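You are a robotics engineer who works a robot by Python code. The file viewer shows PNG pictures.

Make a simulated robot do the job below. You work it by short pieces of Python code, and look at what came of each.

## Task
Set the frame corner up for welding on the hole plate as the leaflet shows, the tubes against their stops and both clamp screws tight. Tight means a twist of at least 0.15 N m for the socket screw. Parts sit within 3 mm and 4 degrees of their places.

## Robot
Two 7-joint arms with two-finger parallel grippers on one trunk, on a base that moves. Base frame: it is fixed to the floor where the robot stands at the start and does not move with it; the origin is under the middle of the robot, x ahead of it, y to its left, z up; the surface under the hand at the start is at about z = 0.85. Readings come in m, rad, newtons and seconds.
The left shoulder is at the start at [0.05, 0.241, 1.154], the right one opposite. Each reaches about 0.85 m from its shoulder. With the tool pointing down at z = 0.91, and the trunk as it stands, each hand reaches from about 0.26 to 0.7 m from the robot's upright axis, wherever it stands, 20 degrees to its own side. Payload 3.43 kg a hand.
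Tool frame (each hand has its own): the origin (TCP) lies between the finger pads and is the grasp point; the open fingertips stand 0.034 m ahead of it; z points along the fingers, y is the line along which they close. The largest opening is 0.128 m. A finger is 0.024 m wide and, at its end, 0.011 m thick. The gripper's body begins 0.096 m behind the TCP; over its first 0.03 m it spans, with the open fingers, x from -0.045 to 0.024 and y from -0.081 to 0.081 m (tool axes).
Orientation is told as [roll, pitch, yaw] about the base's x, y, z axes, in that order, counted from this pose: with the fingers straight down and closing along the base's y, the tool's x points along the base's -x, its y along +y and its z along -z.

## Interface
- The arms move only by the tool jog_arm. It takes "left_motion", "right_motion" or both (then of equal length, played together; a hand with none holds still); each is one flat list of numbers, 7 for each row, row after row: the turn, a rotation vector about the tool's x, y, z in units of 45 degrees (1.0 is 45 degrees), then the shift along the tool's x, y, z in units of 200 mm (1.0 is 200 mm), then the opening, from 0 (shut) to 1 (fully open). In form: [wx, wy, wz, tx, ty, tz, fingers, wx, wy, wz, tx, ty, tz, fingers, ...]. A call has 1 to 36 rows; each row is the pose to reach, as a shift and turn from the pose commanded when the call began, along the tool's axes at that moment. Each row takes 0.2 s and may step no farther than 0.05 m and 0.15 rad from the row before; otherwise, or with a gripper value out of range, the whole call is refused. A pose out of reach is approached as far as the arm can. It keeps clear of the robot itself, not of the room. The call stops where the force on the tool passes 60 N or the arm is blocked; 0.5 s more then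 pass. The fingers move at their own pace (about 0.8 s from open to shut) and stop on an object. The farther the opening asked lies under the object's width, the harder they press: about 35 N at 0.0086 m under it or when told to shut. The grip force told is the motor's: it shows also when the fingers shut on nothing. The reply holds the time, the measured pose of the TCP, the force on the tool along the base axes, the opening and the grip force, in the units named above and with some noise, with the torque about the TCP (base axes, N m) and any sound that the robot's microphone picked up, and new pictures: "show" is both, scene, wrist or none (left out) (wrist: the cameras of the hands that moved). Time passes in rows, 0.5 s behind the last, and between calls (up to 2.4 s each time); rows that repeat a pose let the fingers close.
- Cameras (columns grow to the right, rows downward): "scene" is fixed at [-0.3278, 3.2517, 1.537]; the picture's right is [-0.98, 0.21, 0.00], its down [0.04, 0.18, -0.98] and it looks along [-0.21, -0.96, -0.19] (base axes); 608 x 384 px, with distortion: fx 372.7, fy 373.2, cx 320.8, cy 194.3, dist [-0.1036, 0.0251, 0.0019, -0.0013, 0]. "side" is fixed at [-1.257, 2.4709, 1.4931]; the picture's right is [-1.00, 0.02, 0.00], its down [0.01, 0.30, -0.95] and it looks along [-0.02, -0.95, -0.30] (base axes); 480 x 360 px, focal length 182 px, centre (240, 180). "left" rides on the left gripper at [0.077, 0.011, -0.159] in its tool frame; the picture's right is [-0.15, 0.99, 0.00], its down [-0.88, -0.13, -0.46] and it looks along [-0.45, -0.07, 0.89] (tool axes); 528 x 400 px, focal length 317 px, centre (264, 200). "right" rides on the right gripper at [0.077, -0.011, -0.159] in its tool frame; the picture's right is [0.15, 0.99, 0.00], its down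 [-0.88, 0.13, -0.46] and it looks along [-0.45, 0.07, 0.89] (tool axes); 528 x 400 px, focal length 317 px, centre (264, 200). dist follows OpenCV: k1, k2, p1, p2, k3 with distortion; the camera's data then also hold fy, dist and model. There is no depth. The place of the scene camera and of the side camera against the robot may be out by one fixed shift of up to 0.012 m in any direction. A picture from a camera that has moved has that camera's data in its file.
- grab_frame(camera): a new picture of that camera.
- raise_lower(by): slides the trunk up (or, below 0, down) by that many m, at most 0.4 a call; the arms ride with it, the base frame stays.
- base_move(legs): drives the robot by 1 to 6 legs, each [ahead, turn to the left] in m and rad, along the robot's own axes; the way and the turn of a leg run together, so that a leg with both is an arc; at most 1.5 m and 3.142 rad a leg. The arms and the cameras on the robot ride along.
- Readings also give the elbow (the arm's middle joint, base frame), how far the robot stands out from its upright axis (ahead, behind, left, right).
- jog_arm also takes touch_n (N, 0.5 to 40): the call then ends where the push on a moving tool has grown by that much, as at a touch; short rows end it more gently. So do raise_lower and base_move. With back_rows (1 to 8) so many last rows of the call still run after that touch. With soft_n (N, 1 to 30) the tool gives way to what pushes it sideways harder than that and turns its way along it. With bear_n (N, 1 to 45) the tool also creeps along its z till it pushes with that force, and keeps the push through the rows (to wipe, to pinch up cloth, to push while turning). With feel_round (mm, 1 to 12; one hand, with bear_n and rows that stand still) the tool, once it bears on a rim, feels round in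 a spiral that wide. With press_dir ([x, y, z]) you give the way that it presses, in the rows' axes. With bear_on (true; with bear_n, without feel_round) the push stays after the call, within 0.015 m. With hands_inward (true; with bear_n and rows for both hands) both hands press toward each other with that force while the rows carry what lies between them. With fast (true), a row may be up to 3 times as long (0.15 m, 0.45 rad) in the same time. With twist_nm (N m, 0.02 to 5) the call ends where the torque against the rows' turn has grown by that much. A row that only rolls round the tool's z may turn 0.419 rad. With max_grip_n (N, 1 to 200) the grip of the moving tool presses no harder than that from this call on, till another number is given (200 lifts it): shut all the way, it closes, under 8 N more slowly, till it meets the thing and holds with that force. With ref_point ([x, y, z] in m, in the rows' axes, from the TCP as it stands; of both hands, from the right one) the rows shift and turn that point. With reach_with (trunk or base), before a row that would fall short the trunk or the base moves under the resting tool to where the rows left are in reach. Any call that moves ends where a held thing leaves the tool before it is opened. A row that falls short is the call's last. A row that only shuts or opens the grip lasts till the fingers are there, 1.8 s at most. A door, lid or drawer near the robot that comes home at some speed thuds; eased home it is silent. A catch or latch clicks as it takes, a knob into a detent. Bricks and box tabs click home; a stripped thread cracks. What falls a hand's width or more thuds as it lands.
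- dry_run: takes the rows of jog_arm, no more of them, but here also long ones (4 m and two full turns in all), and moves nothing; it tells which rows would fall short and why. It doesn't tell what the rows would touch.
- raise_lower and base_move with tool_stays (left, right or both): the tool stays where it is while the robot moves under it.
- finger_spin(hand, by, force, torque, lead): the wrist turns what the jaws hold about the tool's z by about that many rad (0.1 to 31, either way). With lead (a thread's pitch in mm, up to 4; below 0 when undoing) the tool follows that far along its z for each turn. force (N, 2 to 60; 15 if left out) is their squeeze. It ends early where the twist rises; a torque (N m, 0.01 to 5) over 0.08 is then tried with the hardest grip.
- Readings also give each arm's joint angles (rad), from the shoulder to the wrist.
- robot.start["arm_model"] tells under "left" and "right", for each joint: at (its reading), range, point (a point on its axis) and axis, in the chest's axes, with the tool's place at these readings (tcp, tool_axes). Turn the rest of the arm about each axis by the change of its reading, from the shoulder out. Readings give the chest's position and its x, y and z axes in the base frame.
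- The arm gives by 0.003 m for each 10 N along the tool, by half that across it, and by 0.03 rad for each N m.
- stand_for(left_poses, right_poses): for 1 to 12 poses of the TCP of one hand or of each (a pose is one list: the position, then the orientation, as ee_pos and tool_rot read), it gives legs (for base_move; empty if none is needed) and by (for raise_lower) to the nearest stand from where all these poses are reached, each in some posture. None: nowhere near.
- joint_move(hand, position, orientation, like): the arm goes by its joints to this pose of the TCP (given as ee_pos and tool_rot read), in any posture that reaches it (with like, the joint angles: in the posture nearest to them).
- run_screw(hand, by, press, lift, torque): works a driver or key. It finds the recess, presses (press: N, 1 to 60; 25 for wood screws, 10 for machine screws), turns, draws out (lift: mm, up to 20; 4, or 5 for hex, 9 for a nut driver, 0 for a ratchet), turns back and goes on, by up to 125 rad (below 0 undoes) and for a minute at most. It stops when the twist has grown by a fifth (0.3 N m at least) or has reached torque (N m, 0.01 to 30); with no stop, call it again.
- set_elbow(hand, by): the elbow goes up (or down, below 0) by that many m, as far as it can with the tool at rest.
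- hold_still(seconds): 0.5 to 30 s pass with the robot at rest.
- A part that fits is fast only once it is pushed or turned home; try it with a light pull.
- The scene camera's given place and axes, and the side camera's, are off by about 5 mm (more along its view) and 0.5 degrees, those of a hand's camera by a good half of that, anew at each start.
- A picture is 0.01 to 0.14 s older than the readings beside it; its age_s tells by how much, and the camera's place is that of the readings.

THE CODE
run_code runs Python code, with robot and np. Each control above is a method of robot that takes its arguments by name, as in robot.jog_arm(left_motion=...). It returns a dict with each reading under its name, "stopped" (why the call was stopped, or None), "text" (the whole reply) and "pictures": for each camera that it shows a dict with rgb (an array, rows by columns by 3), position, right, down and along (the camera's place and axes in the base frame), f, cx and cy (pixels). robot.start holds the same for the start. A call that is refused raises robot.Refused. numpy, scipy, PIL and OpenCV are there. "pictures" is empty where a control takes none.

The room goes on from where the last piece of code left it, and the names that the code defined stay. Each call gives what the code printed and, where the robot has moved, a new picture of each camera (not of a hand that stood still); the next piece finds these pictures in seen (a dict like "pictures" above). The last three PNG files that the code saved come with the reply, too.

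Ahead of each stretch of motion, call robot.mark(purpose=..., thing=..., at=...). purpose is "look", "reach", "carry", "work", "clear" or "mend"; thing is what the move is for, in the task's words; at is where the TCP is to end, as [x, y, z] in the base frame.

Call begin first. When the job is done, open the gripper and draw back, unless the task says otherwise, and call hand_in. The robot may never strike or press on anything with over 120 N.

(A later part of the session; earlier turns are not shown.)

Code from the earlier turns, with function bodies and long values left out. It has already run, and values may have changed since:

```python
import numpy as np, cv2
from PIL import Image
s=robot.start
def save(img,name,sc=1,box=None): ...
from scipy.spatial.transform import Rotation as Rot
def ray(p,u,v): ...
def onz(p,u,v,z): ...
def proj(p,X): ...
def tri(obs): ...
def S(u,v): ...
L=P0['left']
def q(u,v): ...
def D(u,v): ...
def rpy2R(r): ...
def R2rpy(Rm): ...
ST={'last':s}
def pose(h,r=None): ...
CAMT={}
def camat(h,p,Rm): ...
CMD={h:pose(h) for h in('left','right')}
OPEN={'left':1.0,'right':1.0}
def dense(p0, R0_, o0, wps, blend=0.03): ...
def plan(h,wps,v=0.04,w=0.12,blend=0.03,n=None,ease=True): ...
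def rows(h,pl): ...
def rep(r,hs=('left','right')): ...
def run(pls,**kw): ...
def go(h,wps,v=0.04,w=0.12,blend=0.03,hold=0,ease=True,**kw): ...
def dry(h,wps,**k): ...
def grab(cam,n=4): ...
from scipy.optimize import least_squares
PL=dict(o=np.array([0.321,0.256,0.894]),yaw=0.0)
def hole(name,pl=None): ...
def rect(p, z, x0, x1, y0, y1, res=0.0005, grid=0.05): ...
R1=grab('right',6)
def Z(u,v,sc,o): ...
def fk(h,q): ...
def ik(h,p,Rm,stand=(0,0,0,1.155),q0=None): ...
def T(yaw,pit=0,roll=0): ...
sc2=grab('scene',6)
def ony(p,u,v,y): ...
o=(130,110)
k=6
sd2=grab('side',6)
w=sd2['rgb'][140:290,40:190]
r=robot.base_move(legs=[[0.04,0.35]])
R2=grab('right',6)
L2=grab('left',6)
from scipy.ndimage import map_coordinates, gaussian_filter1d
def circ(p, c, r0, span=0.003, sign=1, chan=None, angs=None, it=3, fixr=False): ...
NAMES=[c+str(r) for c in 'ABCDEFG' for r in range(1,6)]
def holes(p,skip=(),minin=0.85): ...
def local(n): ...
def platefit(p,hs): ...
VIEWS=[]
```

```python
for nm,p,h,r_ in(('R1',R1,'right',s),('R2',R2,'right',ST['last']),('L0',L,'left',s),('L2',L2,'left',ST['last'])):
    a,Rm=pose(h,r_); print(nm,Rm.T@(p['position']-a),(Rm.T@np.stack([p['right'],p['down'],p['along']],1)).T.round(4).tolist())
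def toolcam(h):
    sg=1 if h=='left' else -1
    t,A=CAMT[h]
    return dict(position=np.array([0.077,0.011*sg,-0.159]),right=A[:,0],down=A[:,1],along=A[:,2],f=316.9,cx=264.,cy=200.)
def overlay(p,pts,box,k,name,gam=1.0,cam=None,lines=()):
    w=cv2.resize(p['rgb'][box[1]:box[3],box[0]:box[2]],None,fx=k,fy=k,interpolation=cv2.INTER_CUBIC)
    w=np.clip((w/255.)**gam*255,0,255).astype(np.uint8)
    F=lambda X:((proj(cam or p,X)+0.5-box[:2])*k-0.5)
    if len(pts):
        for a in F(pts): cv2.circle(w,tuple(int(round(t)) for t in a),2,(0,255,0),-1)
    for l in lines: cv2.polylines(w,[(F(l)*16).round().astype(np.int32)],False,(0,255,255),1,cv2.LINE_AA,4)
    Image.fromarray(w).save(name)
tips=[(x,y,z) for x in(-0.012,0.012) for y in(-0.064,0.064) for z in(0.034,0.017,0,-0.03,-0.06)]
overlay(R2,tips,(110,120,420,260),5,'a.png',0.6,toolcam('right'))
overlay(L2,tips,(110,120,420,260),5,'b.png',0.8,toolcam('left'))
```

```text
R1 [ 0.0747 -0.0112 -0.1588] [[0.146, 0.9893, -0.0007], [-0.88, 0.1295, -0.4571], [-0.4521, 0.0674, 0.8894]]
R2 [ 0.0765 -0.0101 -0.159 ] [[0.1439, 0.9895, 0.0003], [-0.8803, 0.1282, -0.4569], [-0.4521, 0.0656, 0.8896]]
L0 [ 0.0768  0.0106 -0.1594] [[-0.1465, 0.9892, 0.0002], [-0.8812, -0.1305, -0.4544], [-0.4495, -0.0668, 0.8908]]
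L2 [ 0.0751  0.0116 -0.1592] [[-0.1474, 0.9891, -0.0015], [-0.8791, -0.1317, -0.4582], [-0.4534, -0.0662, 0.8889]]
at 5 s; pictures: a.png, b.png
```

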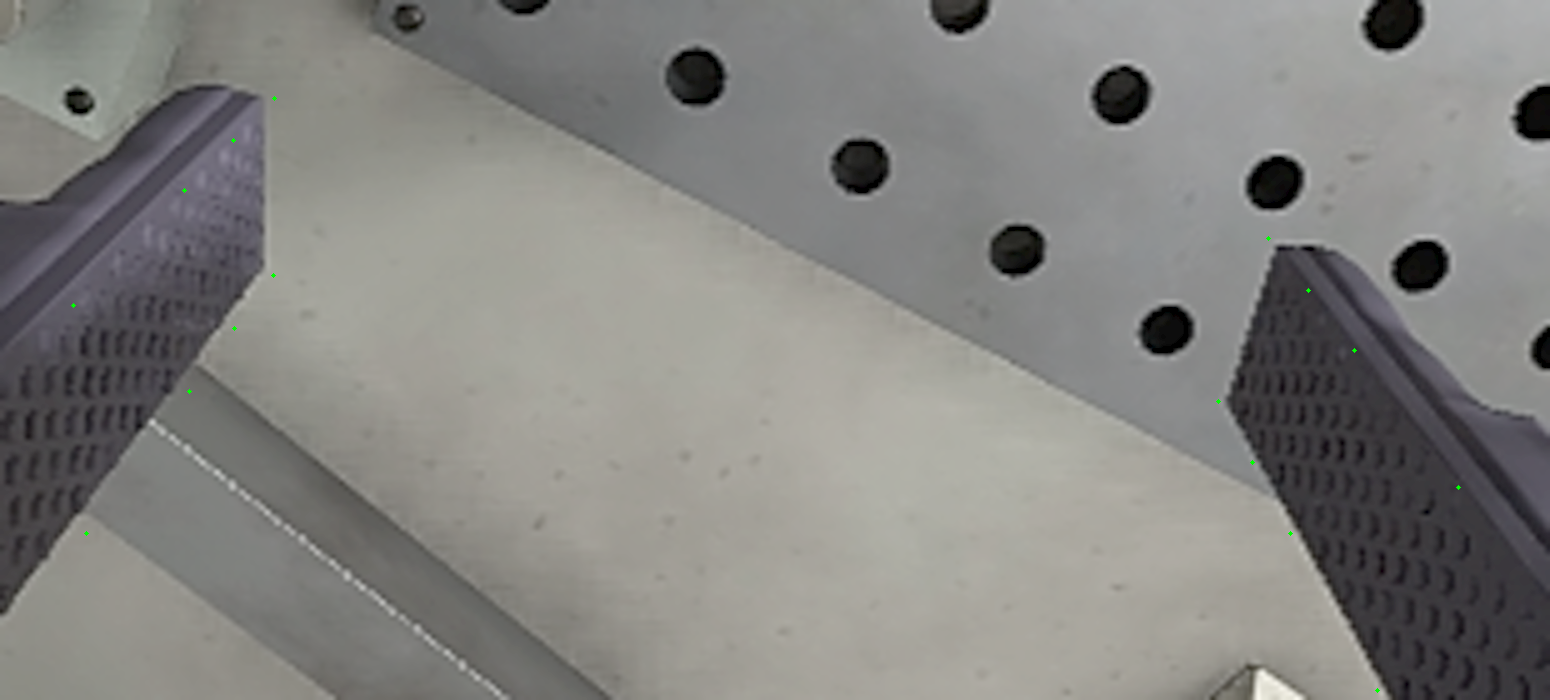

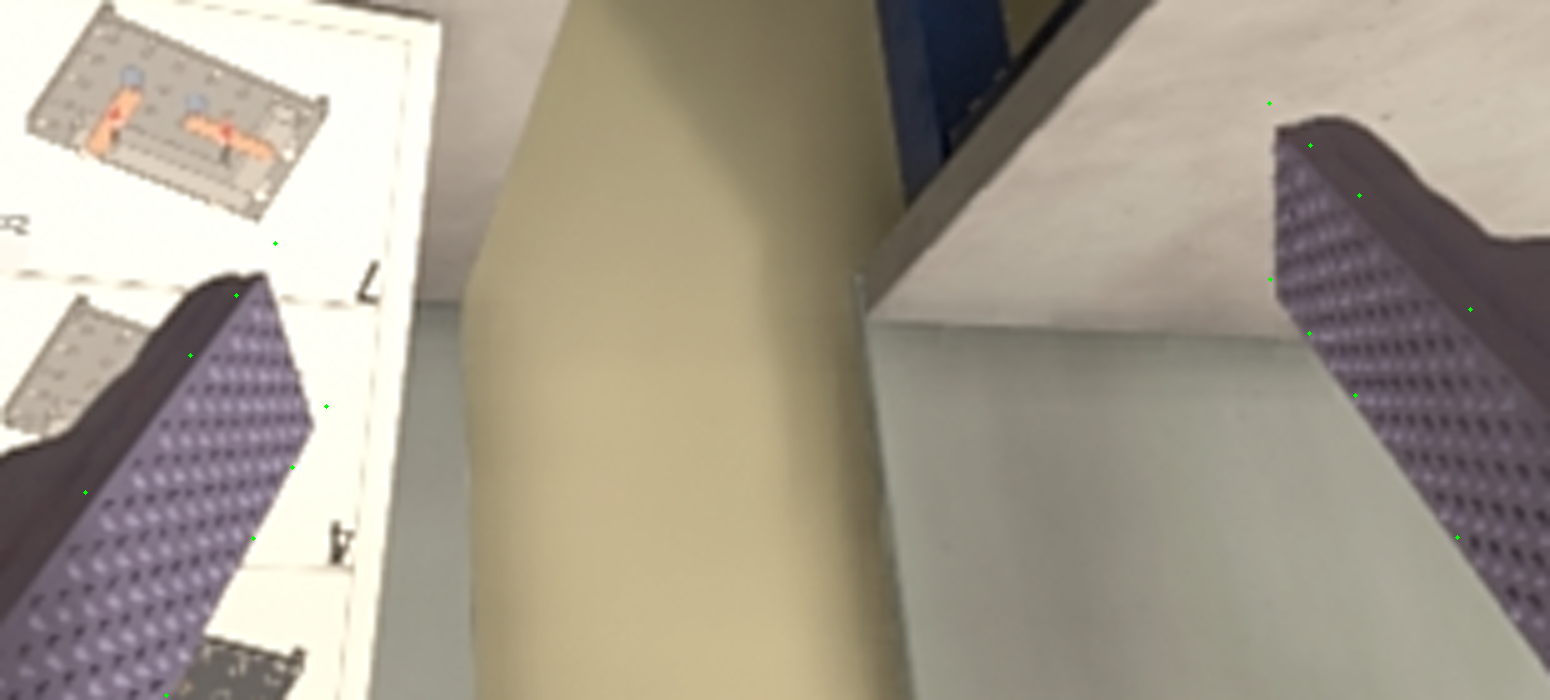

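```python
def nomA(h):
    sg=1 if h=='left' else -1
    r_=np.array([-0.146*sg,0.9893,0]);r_/=np.linalg.norm(r_)
    a=np.array([-0.452,-0.0667*sg,0.8895]);a-=r_*(a@r_);a/=np.linalg.norm(a)
    return np.stack([r_,np.cross(a,r_),a],1)
NOM={h:(np.array([0.0765,0.011 if h=='left' else -0.011,-0.159]),nomA(h)) for h in('left','right')}
def orth(B): u,_,v=np.linalg.svd(B);return u@v
def toolfromcam(h,p):
    B=orth(np.stack([p['right'],p['down'],p['along']],1));Rm=B@NOM[h][1].T
    return p['position']-Rm@NOM[h][0],Rm
CAL={'left':np.zeros(6),'right':np.zeros(6)}
def mkcam(pos,B,rgb=None): return dict(position=pos,right=B[:,0],down=B[:,1],along=B[:,2],f=316.9,cx=264.,cy=200.,rgb=rgb)
def mount(h,x=None):
    x=CAL[h] if x is None else x
    return NOM[h][0]+x[:3],Rot.from_rotvec(x[3:]).as_matrix()@NOM[h][1]
def fix(h,p,x=None):
    a,Rm=toolfromcam(h,p);t,A=mount(h,x)
    return mkcam(a+Rm@t,Rm@A,p.get('rgb'))
TIP={'right':[((0.012,-1),(264,98)),((-0.012,-1),(265,270)),((0.012,1),(1277,247)),((-0.012,1),(1226,402))],
     'left':[((0.012,-1),(263,274)),((-0.012,-1),(314,426)),((0.012,1),(1276,128)),((-0.012,1),(1276,297))]}
VIEWS=[('left',L,VIEWS[0][2]),('right',R1,VIEWS[1][2]),('right',R2,VIEWS[2][2])]
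def calib(verbose=True):
    n=len(VIEWS)
    def f(x):
        o=[];C={'left':x[:6],'right':x[6:12]};pl=x[12:16];tp=x[16:19]
        for i,(h,p,hs) in enumerate(VIEWS):
            c=fix(h,p,C[h]);d=x[19+6*i:25+6*i]
            Lc=Rot.from_euler('z',pl[3]).apply(np.array([local(k) for k in hs]))+pl[:3]
            a=toolfromcam(h,p)[0]
            Lc=Rot.from_rotvec(d[3:]).apply(Lc-a)+a+d[:3]
            o.append(((proj(c,Lc)-np.array([hs[k][0] for k in hs]))/0.1).ravel());o.append(d[:3]/0.0004);o.append(d[3:]/0.001)
        for h in C:
            o+= [C[h][:3]/0.003,C[h][3:]/0.005]
            c=mkcam(*mount(h,C[h]))
            for (xx,sg),uv in TIP[h]:
                o.append((proj(c,[np.sign(xx)*tp[0],sg*tp[1],tp[2]])[0]-Z(*uv,5,(110,120)))/0.5)
        o.append((tp-[0.012,0.064,0.034])/[0.001,0.001,0.001])
        return np.concatenate(o)
    x0=np.concatenate([CAL['left'],CAL['right'],PL['o'],[PL['yaw']],[0.012,0.064,0.034],np.zeros(6*n)])
    r=least_squares(f,x0,x_scale=0.001,loss='soft_l1',f_scale=2);x=r.x
    CAL['left']=x[:6];CAL['right']=x[6:12];PL['o']=x[12:15];PL['yaw']=x[15]
    if verbose: print('CAL',CAL,'\nPL',PL,'tip',x[16:19],'\nview resid\n',(x[19:].reshape(-1,6)*1000).round(1))
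PL['o']=np.array([0.3205,0.2565,0.891])
calib()
def pnpcam(h,p,hs=None,skip=()):
    c=fix(h,p);hs=hs or holes(c,skip)
    Xs=np.array([hole(k) for k in hs]);uv=np.array([hs[k][0] for k in hs]);B=np.stack([c['right'],c['down'],c['along']],1)
    mk=lambda x:mkcam(c['position']+x[:3],Rot.from_rotvec(x[3:]).as_matrix()@B,p['rgb'])
    f=least_squares(lambda x:np.concatenate([(proj(mk(x),Xs)-uv).ravel()/0.1,x[:3]/0.001,x[3:]/0.002]),np.zeros(6),x_scale=0.001,loss='soft_l1',f_scale=2)
    return mk(f.x),f.x,hs
cR1=pnpcam('right',R1,VIEWS[1][2])[0];cR2=pnpcam('right',R2,VIEWS[2][2])[0];cL0=pnpcam('left',L,VIEWS[0][2])[0]
save(np.hstack([rect(cR1,0.934,0.46,0.62,-0.33,-0.1,0.00033,0.02),rect(cR2,0.934,0.46,0.62,-0.33,-0.1,0.00033,0.02)]),'a.png')
save(np.hstack([rect(cR1,0.9,0.46,0.62,-0.33,-0.1,0.00033,0.02),rect(cR2,0.9,0.46,0.62,-0.33,-0.1,0.00033,0.02)]),'b.png')
```

```text
CAL {'left': array([ 0.0024,  0.0002,  0.0029, -0.003 ,  0.0023,  0.0015]), 'right': array([ 0.0005,  0.0005,  0.0012,  0.0027, -0.0023, -0.0037])} 
PL {'o': array([0.3196, 0.2563, 0.8887]), 'yaw': np.float64(0.002049903583310714)} tip [0.0115 0.0646 0.0336] 
view resid
 [[-0.   0.2  0.1 -0.1 -0.   0. ]
 [ 0.2 -0.2  0.2  0.3 -0.1  0.4]
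 [-0.2 -0.  -0.3 -0.3  0.1 -0.6]]
at 5 s; pictures: a.png, b.png
```

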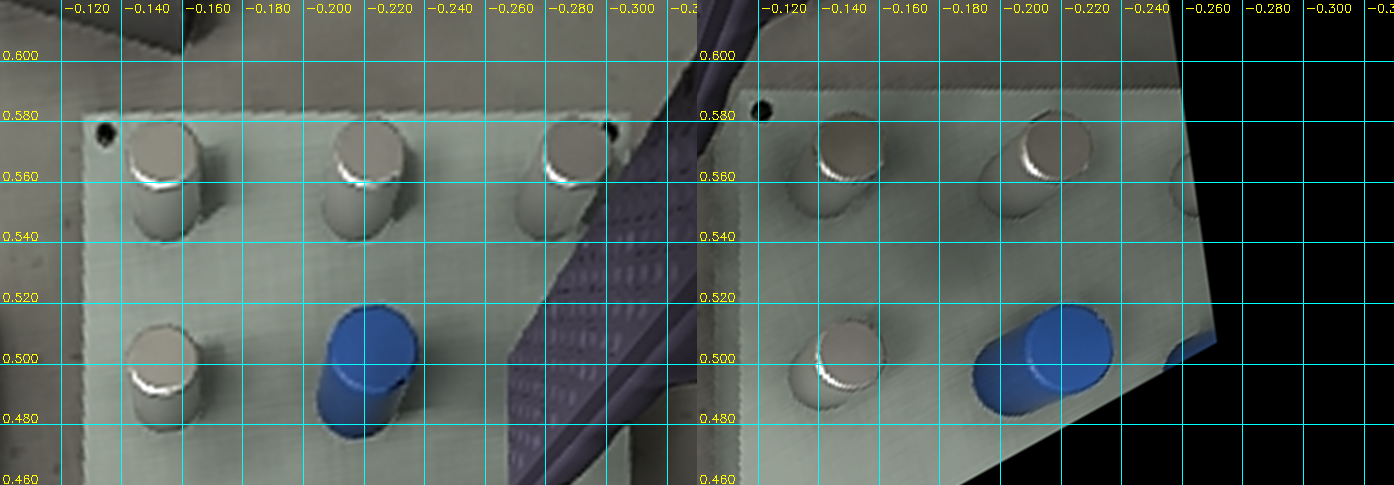

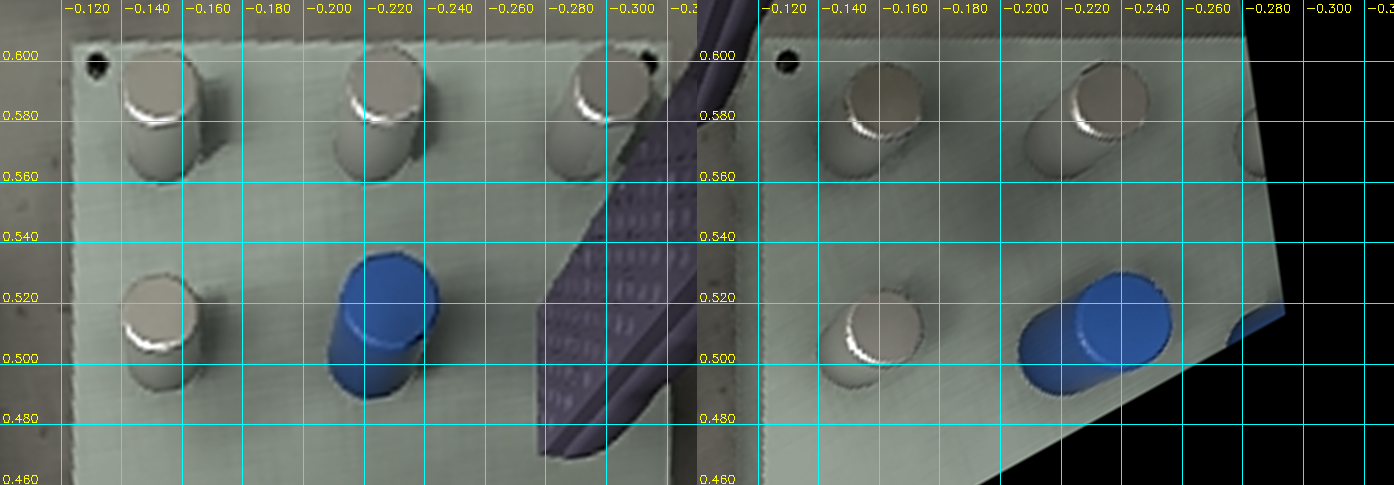

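```python
def toolof(h,c):
    t,A=mount(h);B=np.stack([c['right'],c['down'],c['along']],1);Rm=B@A.T
    return c['position']-Rm@t,Rm
def look(h,n=3,skip=(),sync=True,add=True):
    g=grab(h,n);c=fix(h,g);hs=holes(c,skip)
    if len(hs)>=5:
        c,d,hs=pnpcam(h,g,hs)
        if add: VIEWS.append((h,g,hs))
        print('pnp',len(hs),(d*1000).round(1))
    a,Rm=toolof(h,c)
    print('tool',a,R2rpy(Rm),'| vs cmd',((a-CMD[h][0])*1000).round(1),'vs read',((a-pose(h)[0])*1000).round(1))
    if sync: CMD[h]=(a,Rm)
    c['tool']=(a,Rm);c['raw']=g
    return c
def ring(c,r,n=40):
    A=np.linspace(0,2*np.pi,n);return np.array(c)+np.stack([np.cos(A)*r,np.sin(A)*r,0*A],1)
W=lambda mm:mm/128.
CMD['right']=toolof('right',cR2)
STOPS=[np.array([0.5055,-0.1535,0.925]),np.array([0.5735,-0.1535,0.925]),np.array([0.5735,-0.2215,0.925]),np.array([0.5735,-0.2895,0.925])]
tgt=STOPS[0]+[0,0,0.065]
robot.mark(purpose='reach',thing='stop',at=(STOPS[0]+[0,0,0.008]).tolist())
r=go('right',[(tgt+[0,0,0.05],T(0),W(50)),(tgt,T(0),W(46))],blend=0.05)
c=look('right')
overlay(c,[],(0,0,528,290),2.6,'a.png',0.8,lines=[ring(x,0.011) for x in STOPS]+[ring(x-[0,0,0.031],0.011) for x in STOPS])
```

```text
t 7.1 stopped: None
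  right pos [0.5076, -0.1528, 0.9897] rot [0.003, 0.0, 0.002] F [-0.4, -0.1, 0.7] M [0.01, 0.0, -0.01] w 0.0462 g 0.1
  >> right joints allow a turn about the tool's z of: [4.887, -1.047]
pnp 7 [ 0.3  0.3  0.2 -0.7 -2.  -0.4]
tool [ 0.5077 -0.1543  0.9889] [ 0.004  -0.0008  0.0012] | vs cmd [ 2.2 -0.8 -1.1] vs read [ 0.1 -1.5 -0.8]
at 7 s; pictures: scene, right, side, a.png
```

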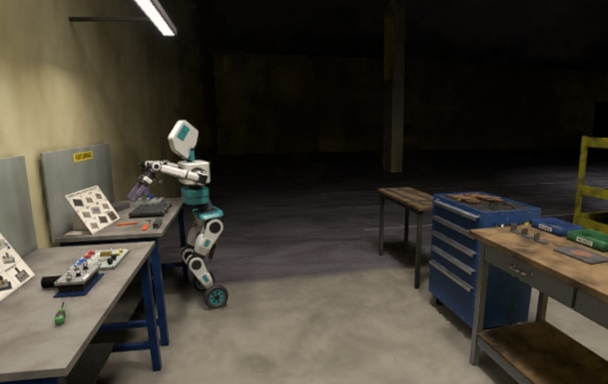

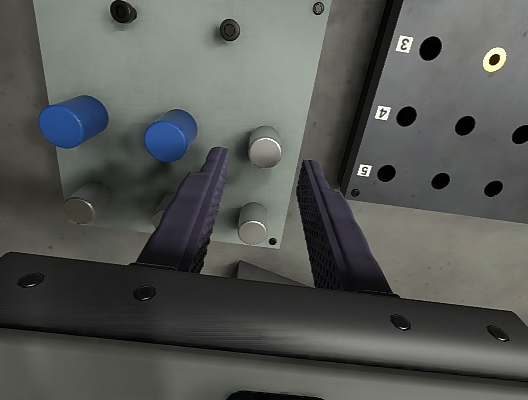

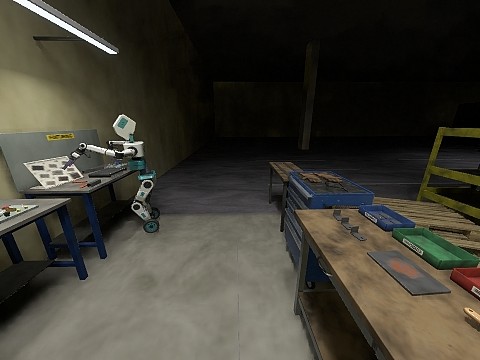

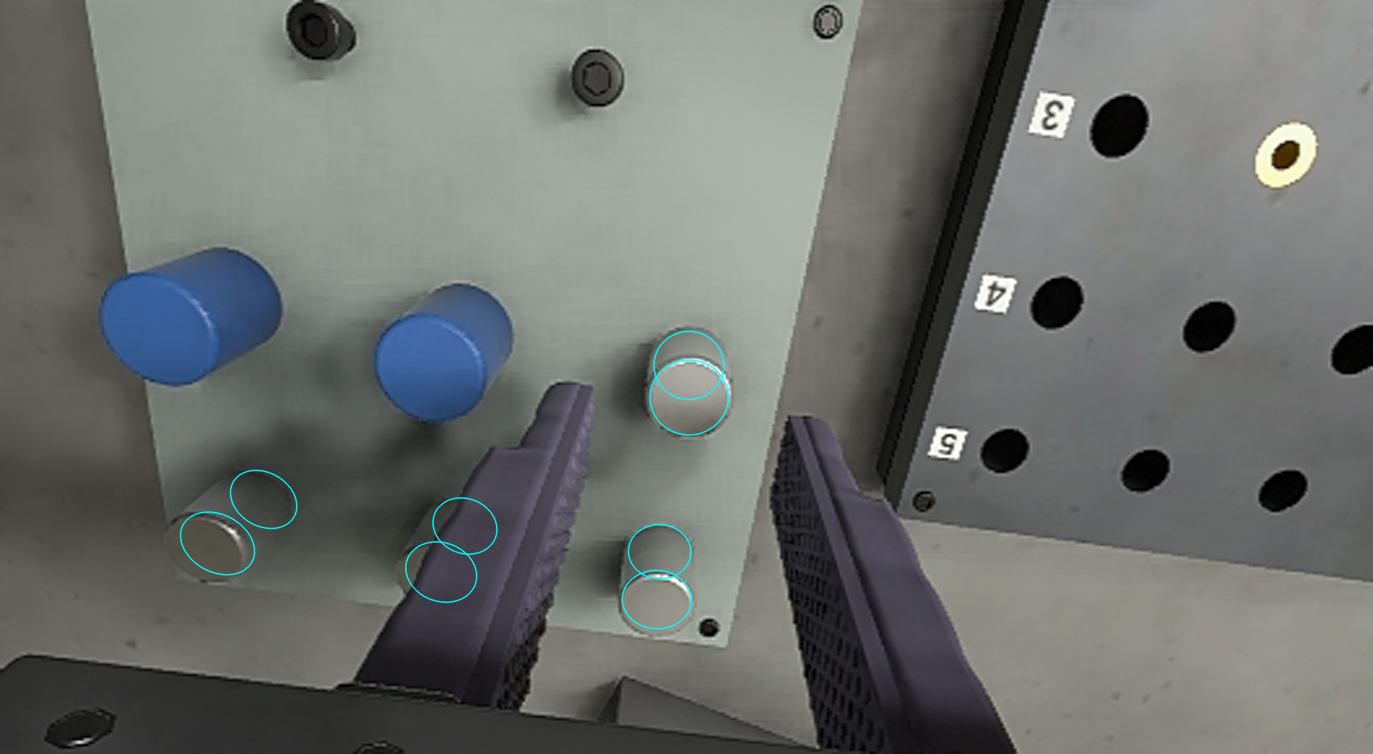

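```python
R3=c
def edgefit(model,x0,cams,search=3.0,its=4,prior=None,scale=0.001,verbose=False,minst=1.5):
    # model(x,cam)-> (N,3) points, (N,3) tangent dirs
    x=np.array(x0,float)
    for it in range(its):
        obs=[]
        sr=search if it<2 else min(search,1.5)
        for cm in cams:
            X,Tn=model(x,cm);uv=proj(cm,X);t=proj(cm,X+Tn*1e-4)-uv;t/=np.linalg.norm(t,axis=1)[:,None]+1e-12
            nn=np.stack([-t[:,1],t[:,0]],1);ds=np.arange(-sr,sr+.01,0.1)
            pts=uv[:,None]+nn[:,None]*ds[None,:,None]
            G=0
            for ch in range(3):
                I=map_coordinates(np.sqrt(cm['rgb'][...,ch].astype(float)+4)*16,[pts[...,1],pts[...,0]],order=3,mode='nearest')
                G=G+gaussian_filter1d(I,3,axis=1,order=1,mode='nearest')**2
            G=np.sqrt(G)*10;j=(G*np.exp(-0.5*(ds/(sr*1.2))**2)).argmax(1);st=G[np.arange(len(j)),j]
            ok=(st>minst)&(j>0)&(j<len(ds)-1)&(uv[:,0]>2)&(uv[:,0]<525)&(uv[:,1]>2)&(uv[:,1]<397)
            if 'mask' in cm: ok&=~cm['mask'][np.clip(uv[:,1].round().astype(int),0,399),np.clip(uv[:,0].round().astype(int),0,527)]
            obs.append((uv+nn*ds[j][:,None],nn,ok))
        def f(y):
            o=[(((proj(cm,model(y,cm)[0])-e)*nn).sum(1))[ok] for cm,(e,nn,ok) in zip(cams,obs)]
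            if prior is not None: o.append((y-np.array(x0))/np.array(prior)*0.3)
            return np.concatenate(o)
        r=least_squares(f,x,x_scale=scale,loss='cauchy',f_scale=0.3);x=r.x
    return x,np.median(np.abs(r.fun)),len(r.fun)
def cylsil(c,r,h,cm,n=24,ax=None):
    # c: top centre
    c=np.array(c);d=c[:2]-cm['position'][:2];D=np.linalg.norm(d);a0=np.arctan2(d[1],d[0]);b=np.arccos(np.clip(-r/D,-1,1))
    A=a0+np.linspace(-b,b,n);B=a0+np.pi+np.linspace(-(np.pi-b),np.pi-b,n)
    U=lambda A:np.stack([np.cos(A),np.sin(A),0*A],1);V=lambda A:np.stack([-np.sin(A),np.cos(A),0*A],1)
    X=[c+U(A)*r-[0,0,0.0005],c+U(B)*r-[0,0,h]];Tn=[V(A),V(B)]
    for sg in(-1,1):
        zs=np.linspace(0.05,0.95,10)*h
        X.append(c+U(np.full(10,a0+sg*b))*r-np.outer(zs,[0,0,1]));Tn.append(np.tile([0,0,1.],(10,1)))
    return np.vstack(X),np.vstack(Tn)
cylm=lambda x,cm:cylsil(x[:3],x[3],x[4],cm)
fits=[]
for x0,cams in [([0.5055,-0.1535,0.925,0.012,0.031],[cR1,cR2,R3]),([0.5735,-0.1535,0.925,0.012,0.031],[cR1,cR2,R3]),([0.5735,-0.2215,0.925,0.012,0.031],[cR1,cR2]),([0.5735,-0.2915,0.925,0.012,0.031],[cR1,R3]),([0.505,-0.2225,0.933,0.015,0.04],[cR1,cR2,R3]),([0.505,-0.2915,0.933,0.015,0.04],[R3])]:
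    x,e,n=edgefit(cylm,x0,cams,prior=[0.01,0.01,0.003,0.003,0.003]);print(x,round(e,2),n);fits.append(x)
overlay(R3,np.vstack([cylm(x,R3)[0] for x in fits]),(20,70,320,260),5,'a.png',0.8)
```

```text
[ 0.5054 -0.1535  0.9252  0.0123  0.0325] 0.21 208
[ 0.5758 -0.1533  0.9249  0.0124  0.0321] 0.19 209
[ 0.5757 -0.2232  0.9254  0.0124  0.0322] 0.11 141
[ 0.5762 -0.2937  0.9243  0.0126  0.0314] 0.11 141
[ 0.5056 -0.2235  0.9327  0.0148  0.0391] 0.11 209
[ 0.5056 -0.2933  0.9329  0.0149  0.0386] 0.09 73
at 7 s; pictures: a.png
```

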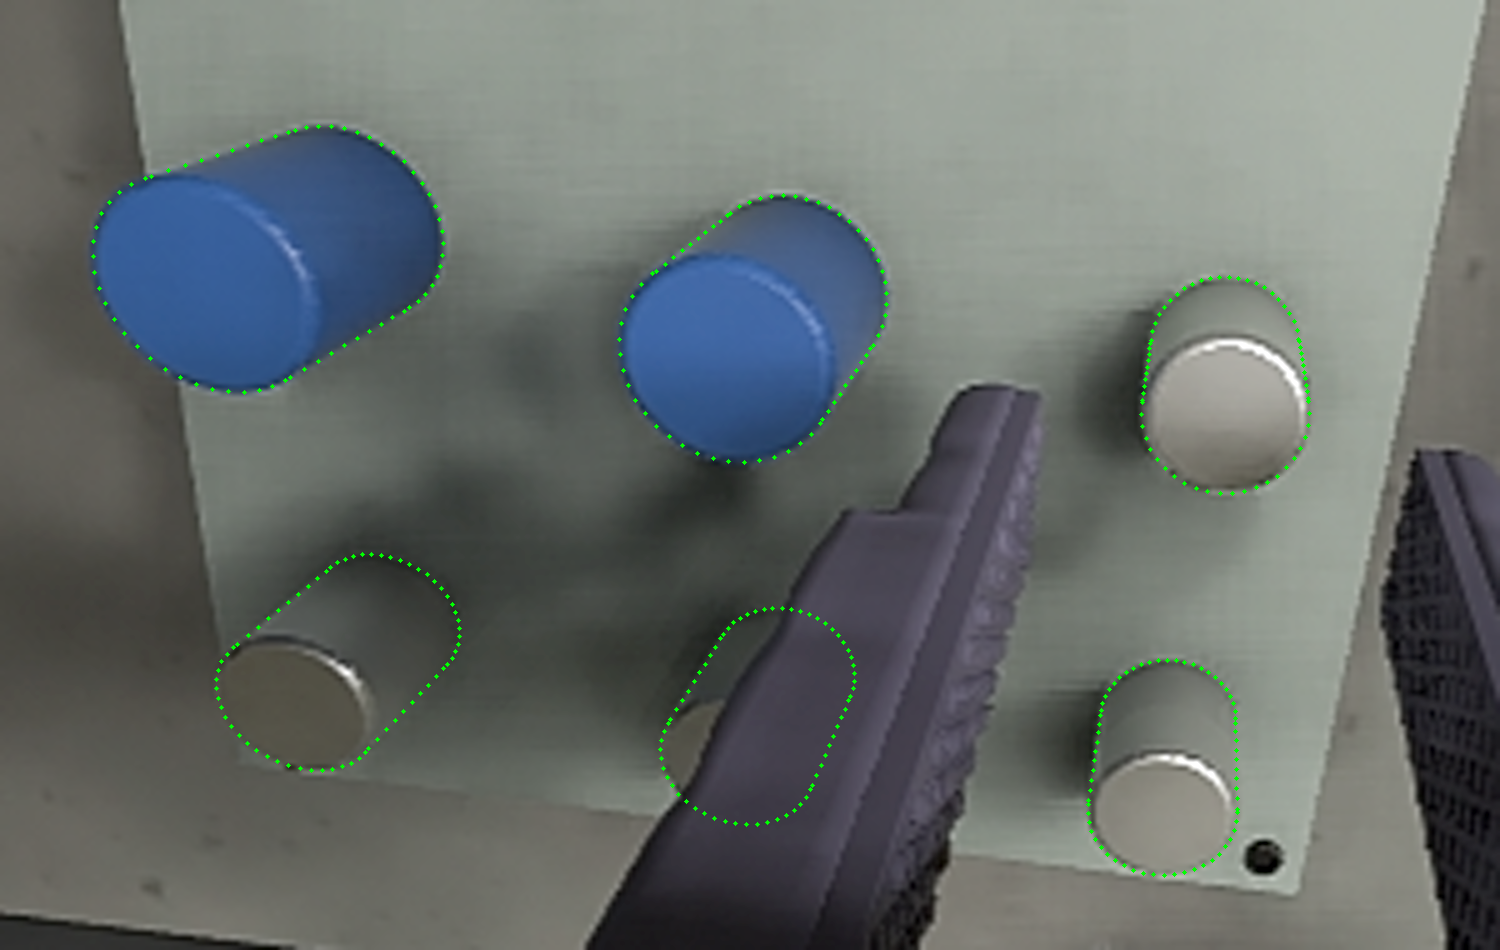

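```python
STOPS=[np.array([0.5055,-0.1535,0.925]),np.array([0.5757,-0.1533,0.925]),np.array([0.5757,-0.2233,0.925]),np.array([0.5758,-0.2934,0.925])]
HEELS=[np.array([0.5056,-0.2235,0.933]),np.array([0.5056,-0.2933,0.933])]
def descend_grip(h,p,Rm,op=None,shut=0.0,v=0.025,**kw):
    p0=CMD[h][0]
    pl=plan(h,[(np.array([p[0],p[1],p0[2]-0.4*(p0[2]-p[2])]),Rm,op),(p,Rm,op)],v=v,blend=0.02)
    pl+=[(np.array(p),Rm,shut)]
    return run({h:pl},**kw)
r=descend_grip('right',STOPS[0]+[0,0,0.008],T(0))
c=look('right');G1=c
x,e,n=edgefit(cylm,list(STOPS[0])+[0.012,0.032],[c],prior=[0.003,0.003,0.0003,0.0002,0.0003]);print(x,e,n)
overlay(c,cylm(x,c)[0],(160,90,380,270),5,'a.png',0.8)
```

```text
t 9.2 stopped: None
  right pos [0.5045, -0.1527, 0.9336] rot [-0.005, 0.001, 0.001] F [0.6, 1.1, -0.4] M [0.04, 0.03, 0.04] w 0.024 g 34.7
  >> right joints allow a turn about the tool's z of: [4.887, -1.047]
tool [ 0.5043 -0.1543  0.9328] [-0.0031  0.0021  0.0022] | vs cmd [-1.2 -0.8 -0.2] vs read [-0.2 -1.6 -0.8]
[ 0.505  -0.1544  0.925   0.0123  0.0313] 0.20408952331454827 73
at 9 s; pictures: scene, right, side, a.png
```

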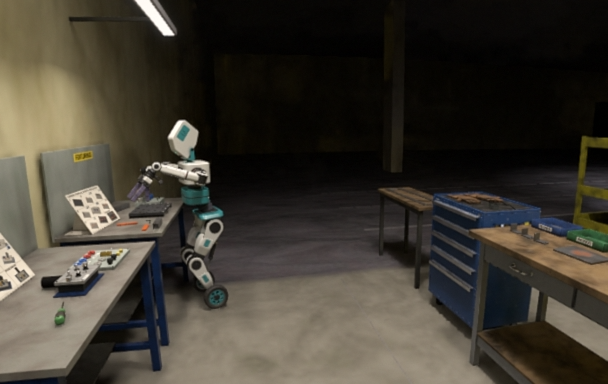

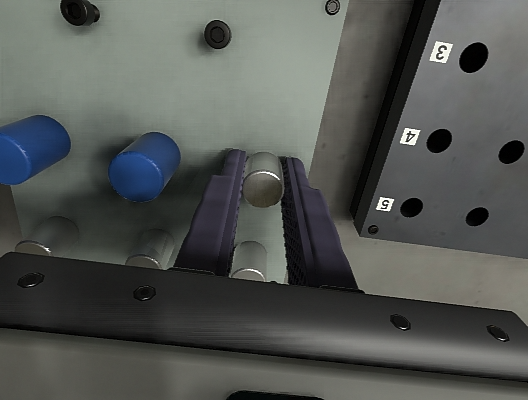

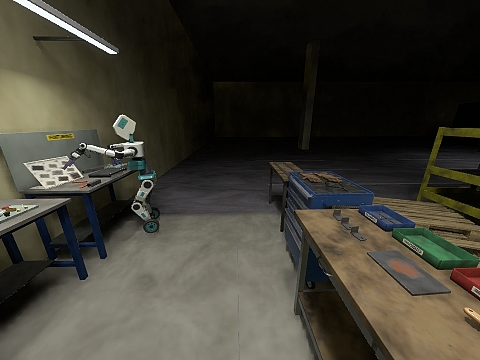

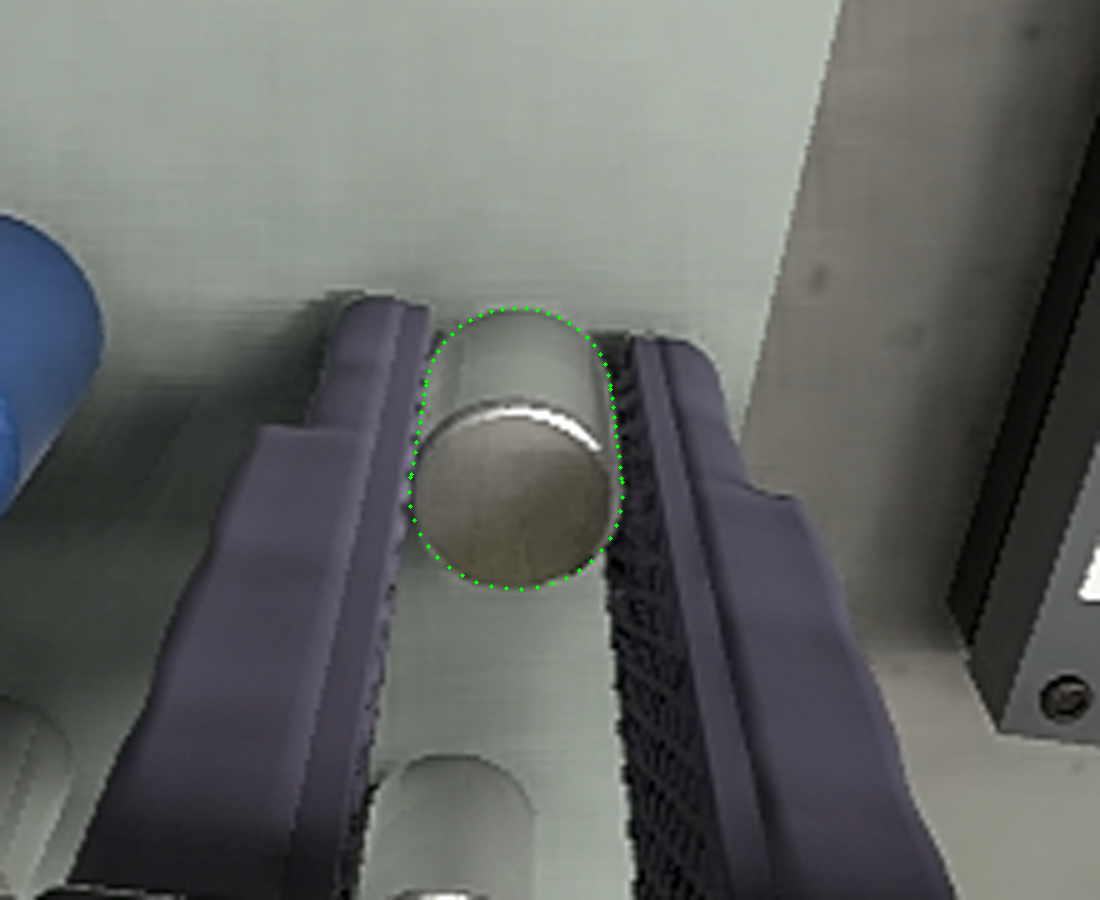

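```python
def carry(h,dst,Rm,zc,lift=0.04,op=None,v=0.04,**kw):
    p0,Rc=CMD[h];dst=np.array(dst)
    wps=[(np.array([p0[0],p0[1],p0[2]+lift]),Rc,None),(np.array([p0[0],p0[1],zc]),Rc,None),(np.array([dst[0],dst[1],zc]),Rm,op),(dst,Rm,op)]
    if zc<=p0[2]+lift+1e-3: wps.pop(0)
    a=plan(h,wps[:1],v=0.02,ease=False) if lift else []
    # slow straight lift, then a rounded way
    keep=CMD[h]
    if a: CMD[h]=(a[-1][0],a[-1][1])
    b=plan(h,wps[1:],v=v,blend=0.04)
    CMD[h]=keep
    return run({h:a+b},**kw)
hp=hole('A2');
robot.mark(purpose='carry',thing='stop to hole A2',at=(hp+[0,0,0.04]).tolist())
r=carry('right',hp+[-0.0007,0,0.04+0.034],T(0),1.0,lift=0.035)
c=look('right')
def heldfit(c,h,top_off,r0,hh):
    a,Rm=c['tool'];x0=list(a+[0,0,top_off])+[r0,hh]
    x,e,n=edgefit(cylm,x0,[c],prior=[0.003,0.003,0.0003,0.0002,0.0003]);print('held',x,'rel tool mm',((x[:3]-a)*1000).round(1),round(e,2));return x
x=heldfit(c,'right',-0.008,0.0123,0.0315)
print('hole',hp)
overlay(c,cylm(x,c)[0],(130,60,410,270),5,'a.png',0.8,lines=[ring(hp,0.008)])
```

```text
t 12.8 stopped: None
  right pos [0.3699, 0.2577, 0.9648] rot [-0.005, 0.001, 0.001] F [0.5, 0.4, -1.2] M [-0.01, 0.0, 0.0] w 0.024 g 34.7
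  >> right joints allow a turn about the tool's z of: [4.363, -1.571]
pnp 14 [ 0.9  0.   0.8 -0.9  0.8  1. ]
tool [0.3699 0.2583 0.9642] [-0.0039  0.0017  0.0018] | vs cmd [1.  1.9 1.5] vs read [-0.   0.6 -0.6]
held [0.3703 0.258  0.9562 0.0121 0.0316] rel tool mm [ 0.4 -0.3 -8. ] 0.34
hole [0.3696 0.2564 0.8887]
at 13 s; pictures: scene, right, side, a.png
```

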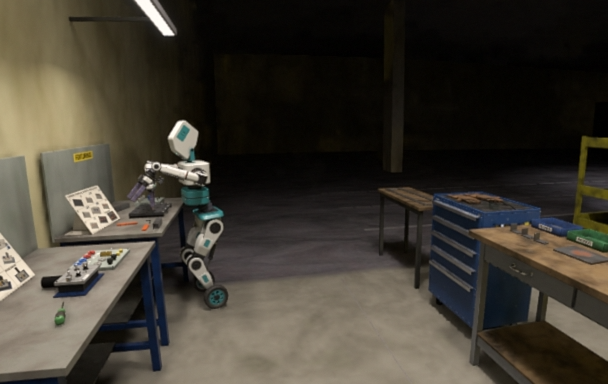

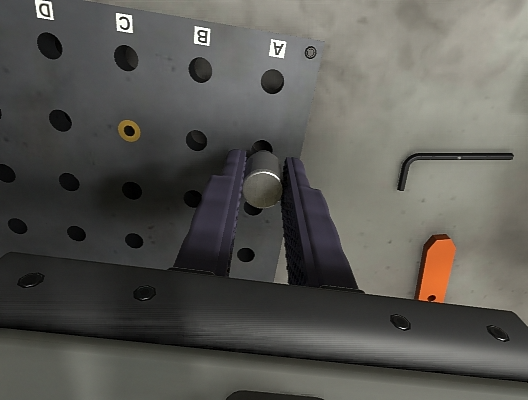

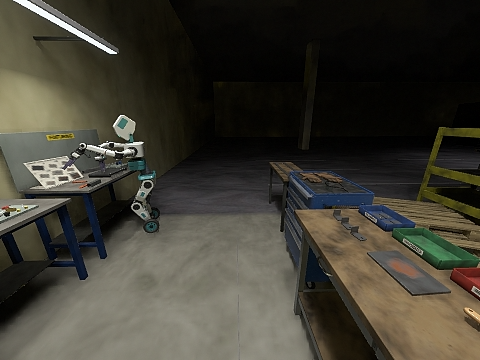

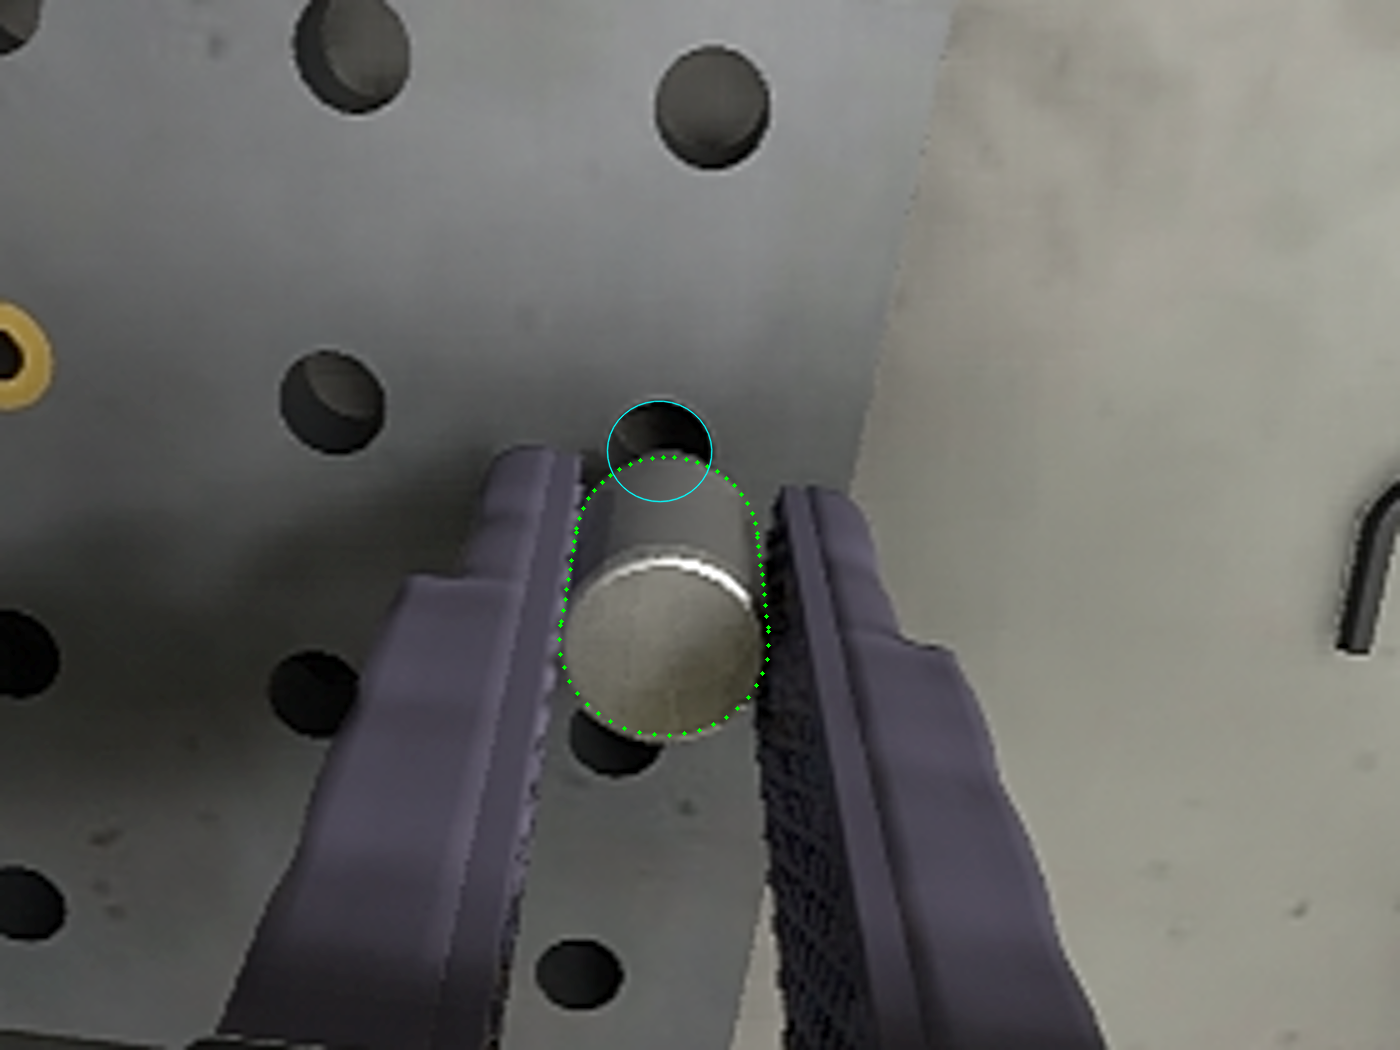

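```python
def lower(h,xy,z,Rm,touch=10,v=0.005,first=0.006,**kw):
    p0=CMD[h][0]
    pl=plan(h,[(np.array([xy[0],xy[1],p0[2]-first]),Rm),(np.array([xy[0],xy[1],z]),Rm)],v=v,blend=0.001,ease=False)
    return run({h:pl},touch_n=touch,**kw)
r=lower('right',hp[:2]-[0.0005,-0.0002],0.9287-0.003,T(0))
c=look('right',sync=False)
overlay(c,[],(130,60,410,270),4,'a.png',0.8,lines=[ring(hp,0.0123),ring(hp+[0,0,0.032],0.0123)])
```

```text
t 14.7 stopped: None
  right pos [0.3673, 0.2573, 0.9283] rot [0.005, -0.001, -0.008] F [-0.8, -0.8, 3.1] M [-0.06, 0.02, 0.02] w 0.024 g 35.4
  >> right joints allow a turn about the tool's z of: [4.363, -1.571]
pnp 9 [ 0.3 -0.   0.1  0.2  1.5  1.3]
tool [0.3689 0.2565 0.9277] [ 0.0054  0.0014 -0.0064] | vs cmd [-0.2 -0.   2. ] vs read [ 1.6 -0.8 -0.6]
at 15 s; pictures: scene, right, side, a.png
```

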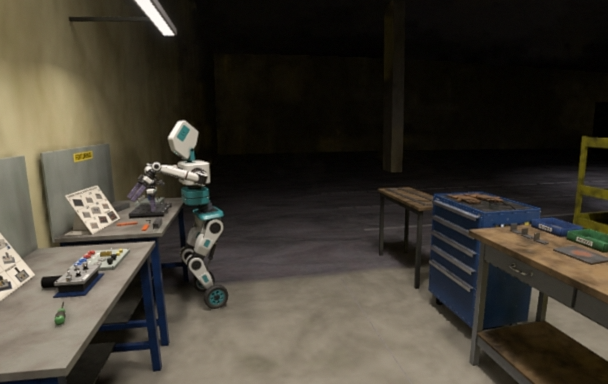

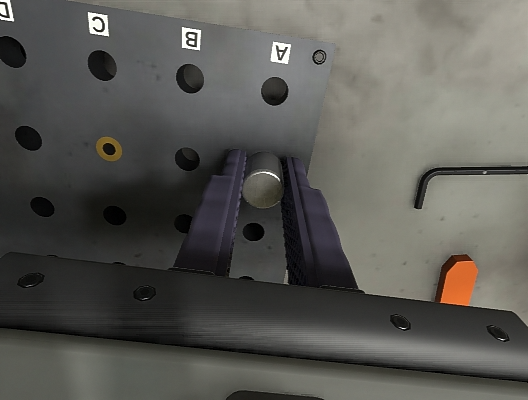

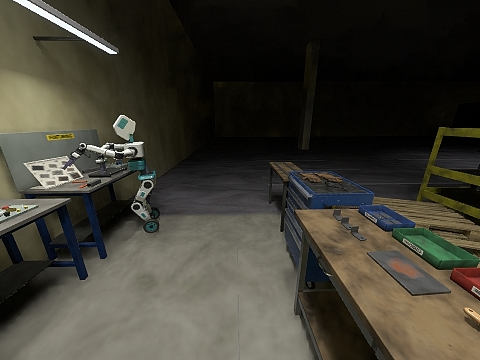

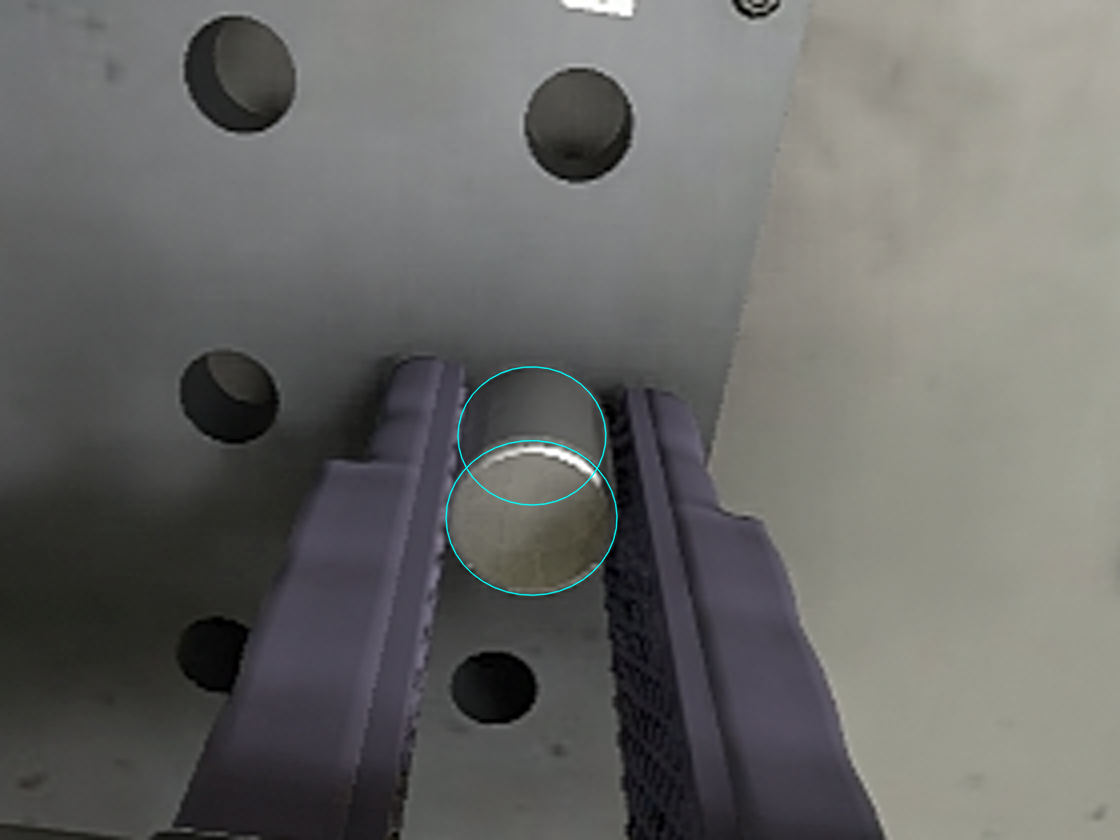

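```python
def release_to(h,op,zc,dst,Rm,op2=None,rise=0.03,thing='',nxt='',at=None):
    p0,Rc=CMD[h];dst=np.array(dst)
    robot.mark(purpose='clear',thing=thing,at=[p0[0],p0[1],p0[2]+rise])
    a=[(p0,Rc,op)]+[(p0+[0,0,rise*f],Rc,op) for f in(0.35,1.0)]
    keep=CMD[h];ko=OPEN[h];CMD[h]=(a[-1][0],Rc);OPEN[h]=op
    b=plan(h,[(np.array([p0[0],p0[1],zc]),Rc,op),(np.array([dst[0],dst[1],max(zc,dst[2]+0.001)]),Rm,op2),(dst,Rm,op2)],blend=0.04)
    CMD[h]=keep;OPEN[h]=ko
    run({h:a})
    robot.mark(purpose='reach',thing=nxt,at=list(map(float,dst if at is None else at)))
    return run({h:b})
def pick_pin(top,r0,hh,thing,hn,zc,dz=0.008):
    c=look('right')
    x,e,n=edgefit(cylm,list(top)+[r0,hh],[c],prior=[0.003,0.003,0.0003,0.0002,0.0003]);print('seen',x,'d',((x[:3]-top)*1000).round(1),round(e,2))
    assert np.linalg.norm(x[:2]-top[:2])<0.002
    g=np.array([x[0],x[1],top[2]+dz])
    r=descend_grip('right',g,T(0))
    assert abs(r['right_width']-2*r0)<0.003
    hp=hole(hn)
    robot.mark(purpose='carry',thing=thing+' to hole '+hn,at=(hp+[0,0,hh+dz]).tolist())
    r=carry('right',hp+[0,0,hh+dz+0.032],T(0),zc,lift=0.035)
    c=look('right');x=heldfit(c,'right',-dz,r0,hh-0.0005)
    overlay(c,cylm(x,c)[0],(130,60,410,270),4,'a.png',0.8,lines=[ring(hp,0.008)])
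    return c,x[:3]-c['tool'][0]
r=release_to('right',W(46),1.0,STOPS[1]+[0,0,0.06],T(0),W(46),rise=0.035,thing='stop in A2',nxt='stop',at=STOPS[1]+[0,0,0.008])
c,off=pick_pin(STOPS[1],0.0123,0.032,'stop','A4',1.0)
```

```text
t 16.6 stopped: None
  right pos [0.367, 0.2568, 0.9617] rot [0.005, -0.001, -0.008] F [-0.1, 0.3, 0.5] M [0.01, -0.01, -0.01] w 0.0461 g 0.0
  >> right joints allow a turn about the tool's z of: [4.363, -1.571]
t 19.8 stopped: None
  right pos [0.5732, -0.1545, 0.9851] rot [0.005, 0.001, -0.008] F [0.0, 1.0, 0.1] M [0.01, -0.01, 0.04] w 0.0461 g 0.1
  >> right joints allow a turn about the tool's z of: [5.061, -0.873]
tool [ 0.574  -0.1551  0.9845] [ 0.0058  0.0013 -0.0072] | vs cmd [-1.7 -1.8 -0.5] vs read [ 0.8 -0.6 -0.6]
seen [ 0.5756 -0.154   0.925   0.0123  0.0321] d [-0.1 -0.7  0. ] 0.12
t 21.7 stopped: None
  right pos [0.5755, -0.1533, 0.933] rot [0.0, -0.005, 0.003] F [0.0, 3.0, -0.7] M [0.1, -0.01, -0.03] w 0.024 g 34.7
  >> right joints allow a turn about the tool's z of: [5.061, -0.873]
t 25.3 stopped: None
  right pos [0.4668, 0.2574, 0.9603] rot [-0.004, -0.003, 0.003] F [0.1, 1.1, -1.0] M [-0.01, 0.0, -0.01] w 0.024 g 34.6
  >> right joints allow a turn about the tool's z of: [4.712, -1.396]
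pnp 10 [ 0.7 -0.1 -0.3  0.7  0.2  0.7]
tool [0.467  0.2578 0.959 ] [-0.0034 -0.002   0.0027] | vs cmd [-2.6  1.2 -1.7] vs read [ 0.2  0.4 -1.3]
held [0.4674 0.2579 0.951  0.0125 0.0333] rel tool mm [ 0.5  0.1 -8. ] 0.31
at 25 s; pictures: scene, right, side, a.png
```

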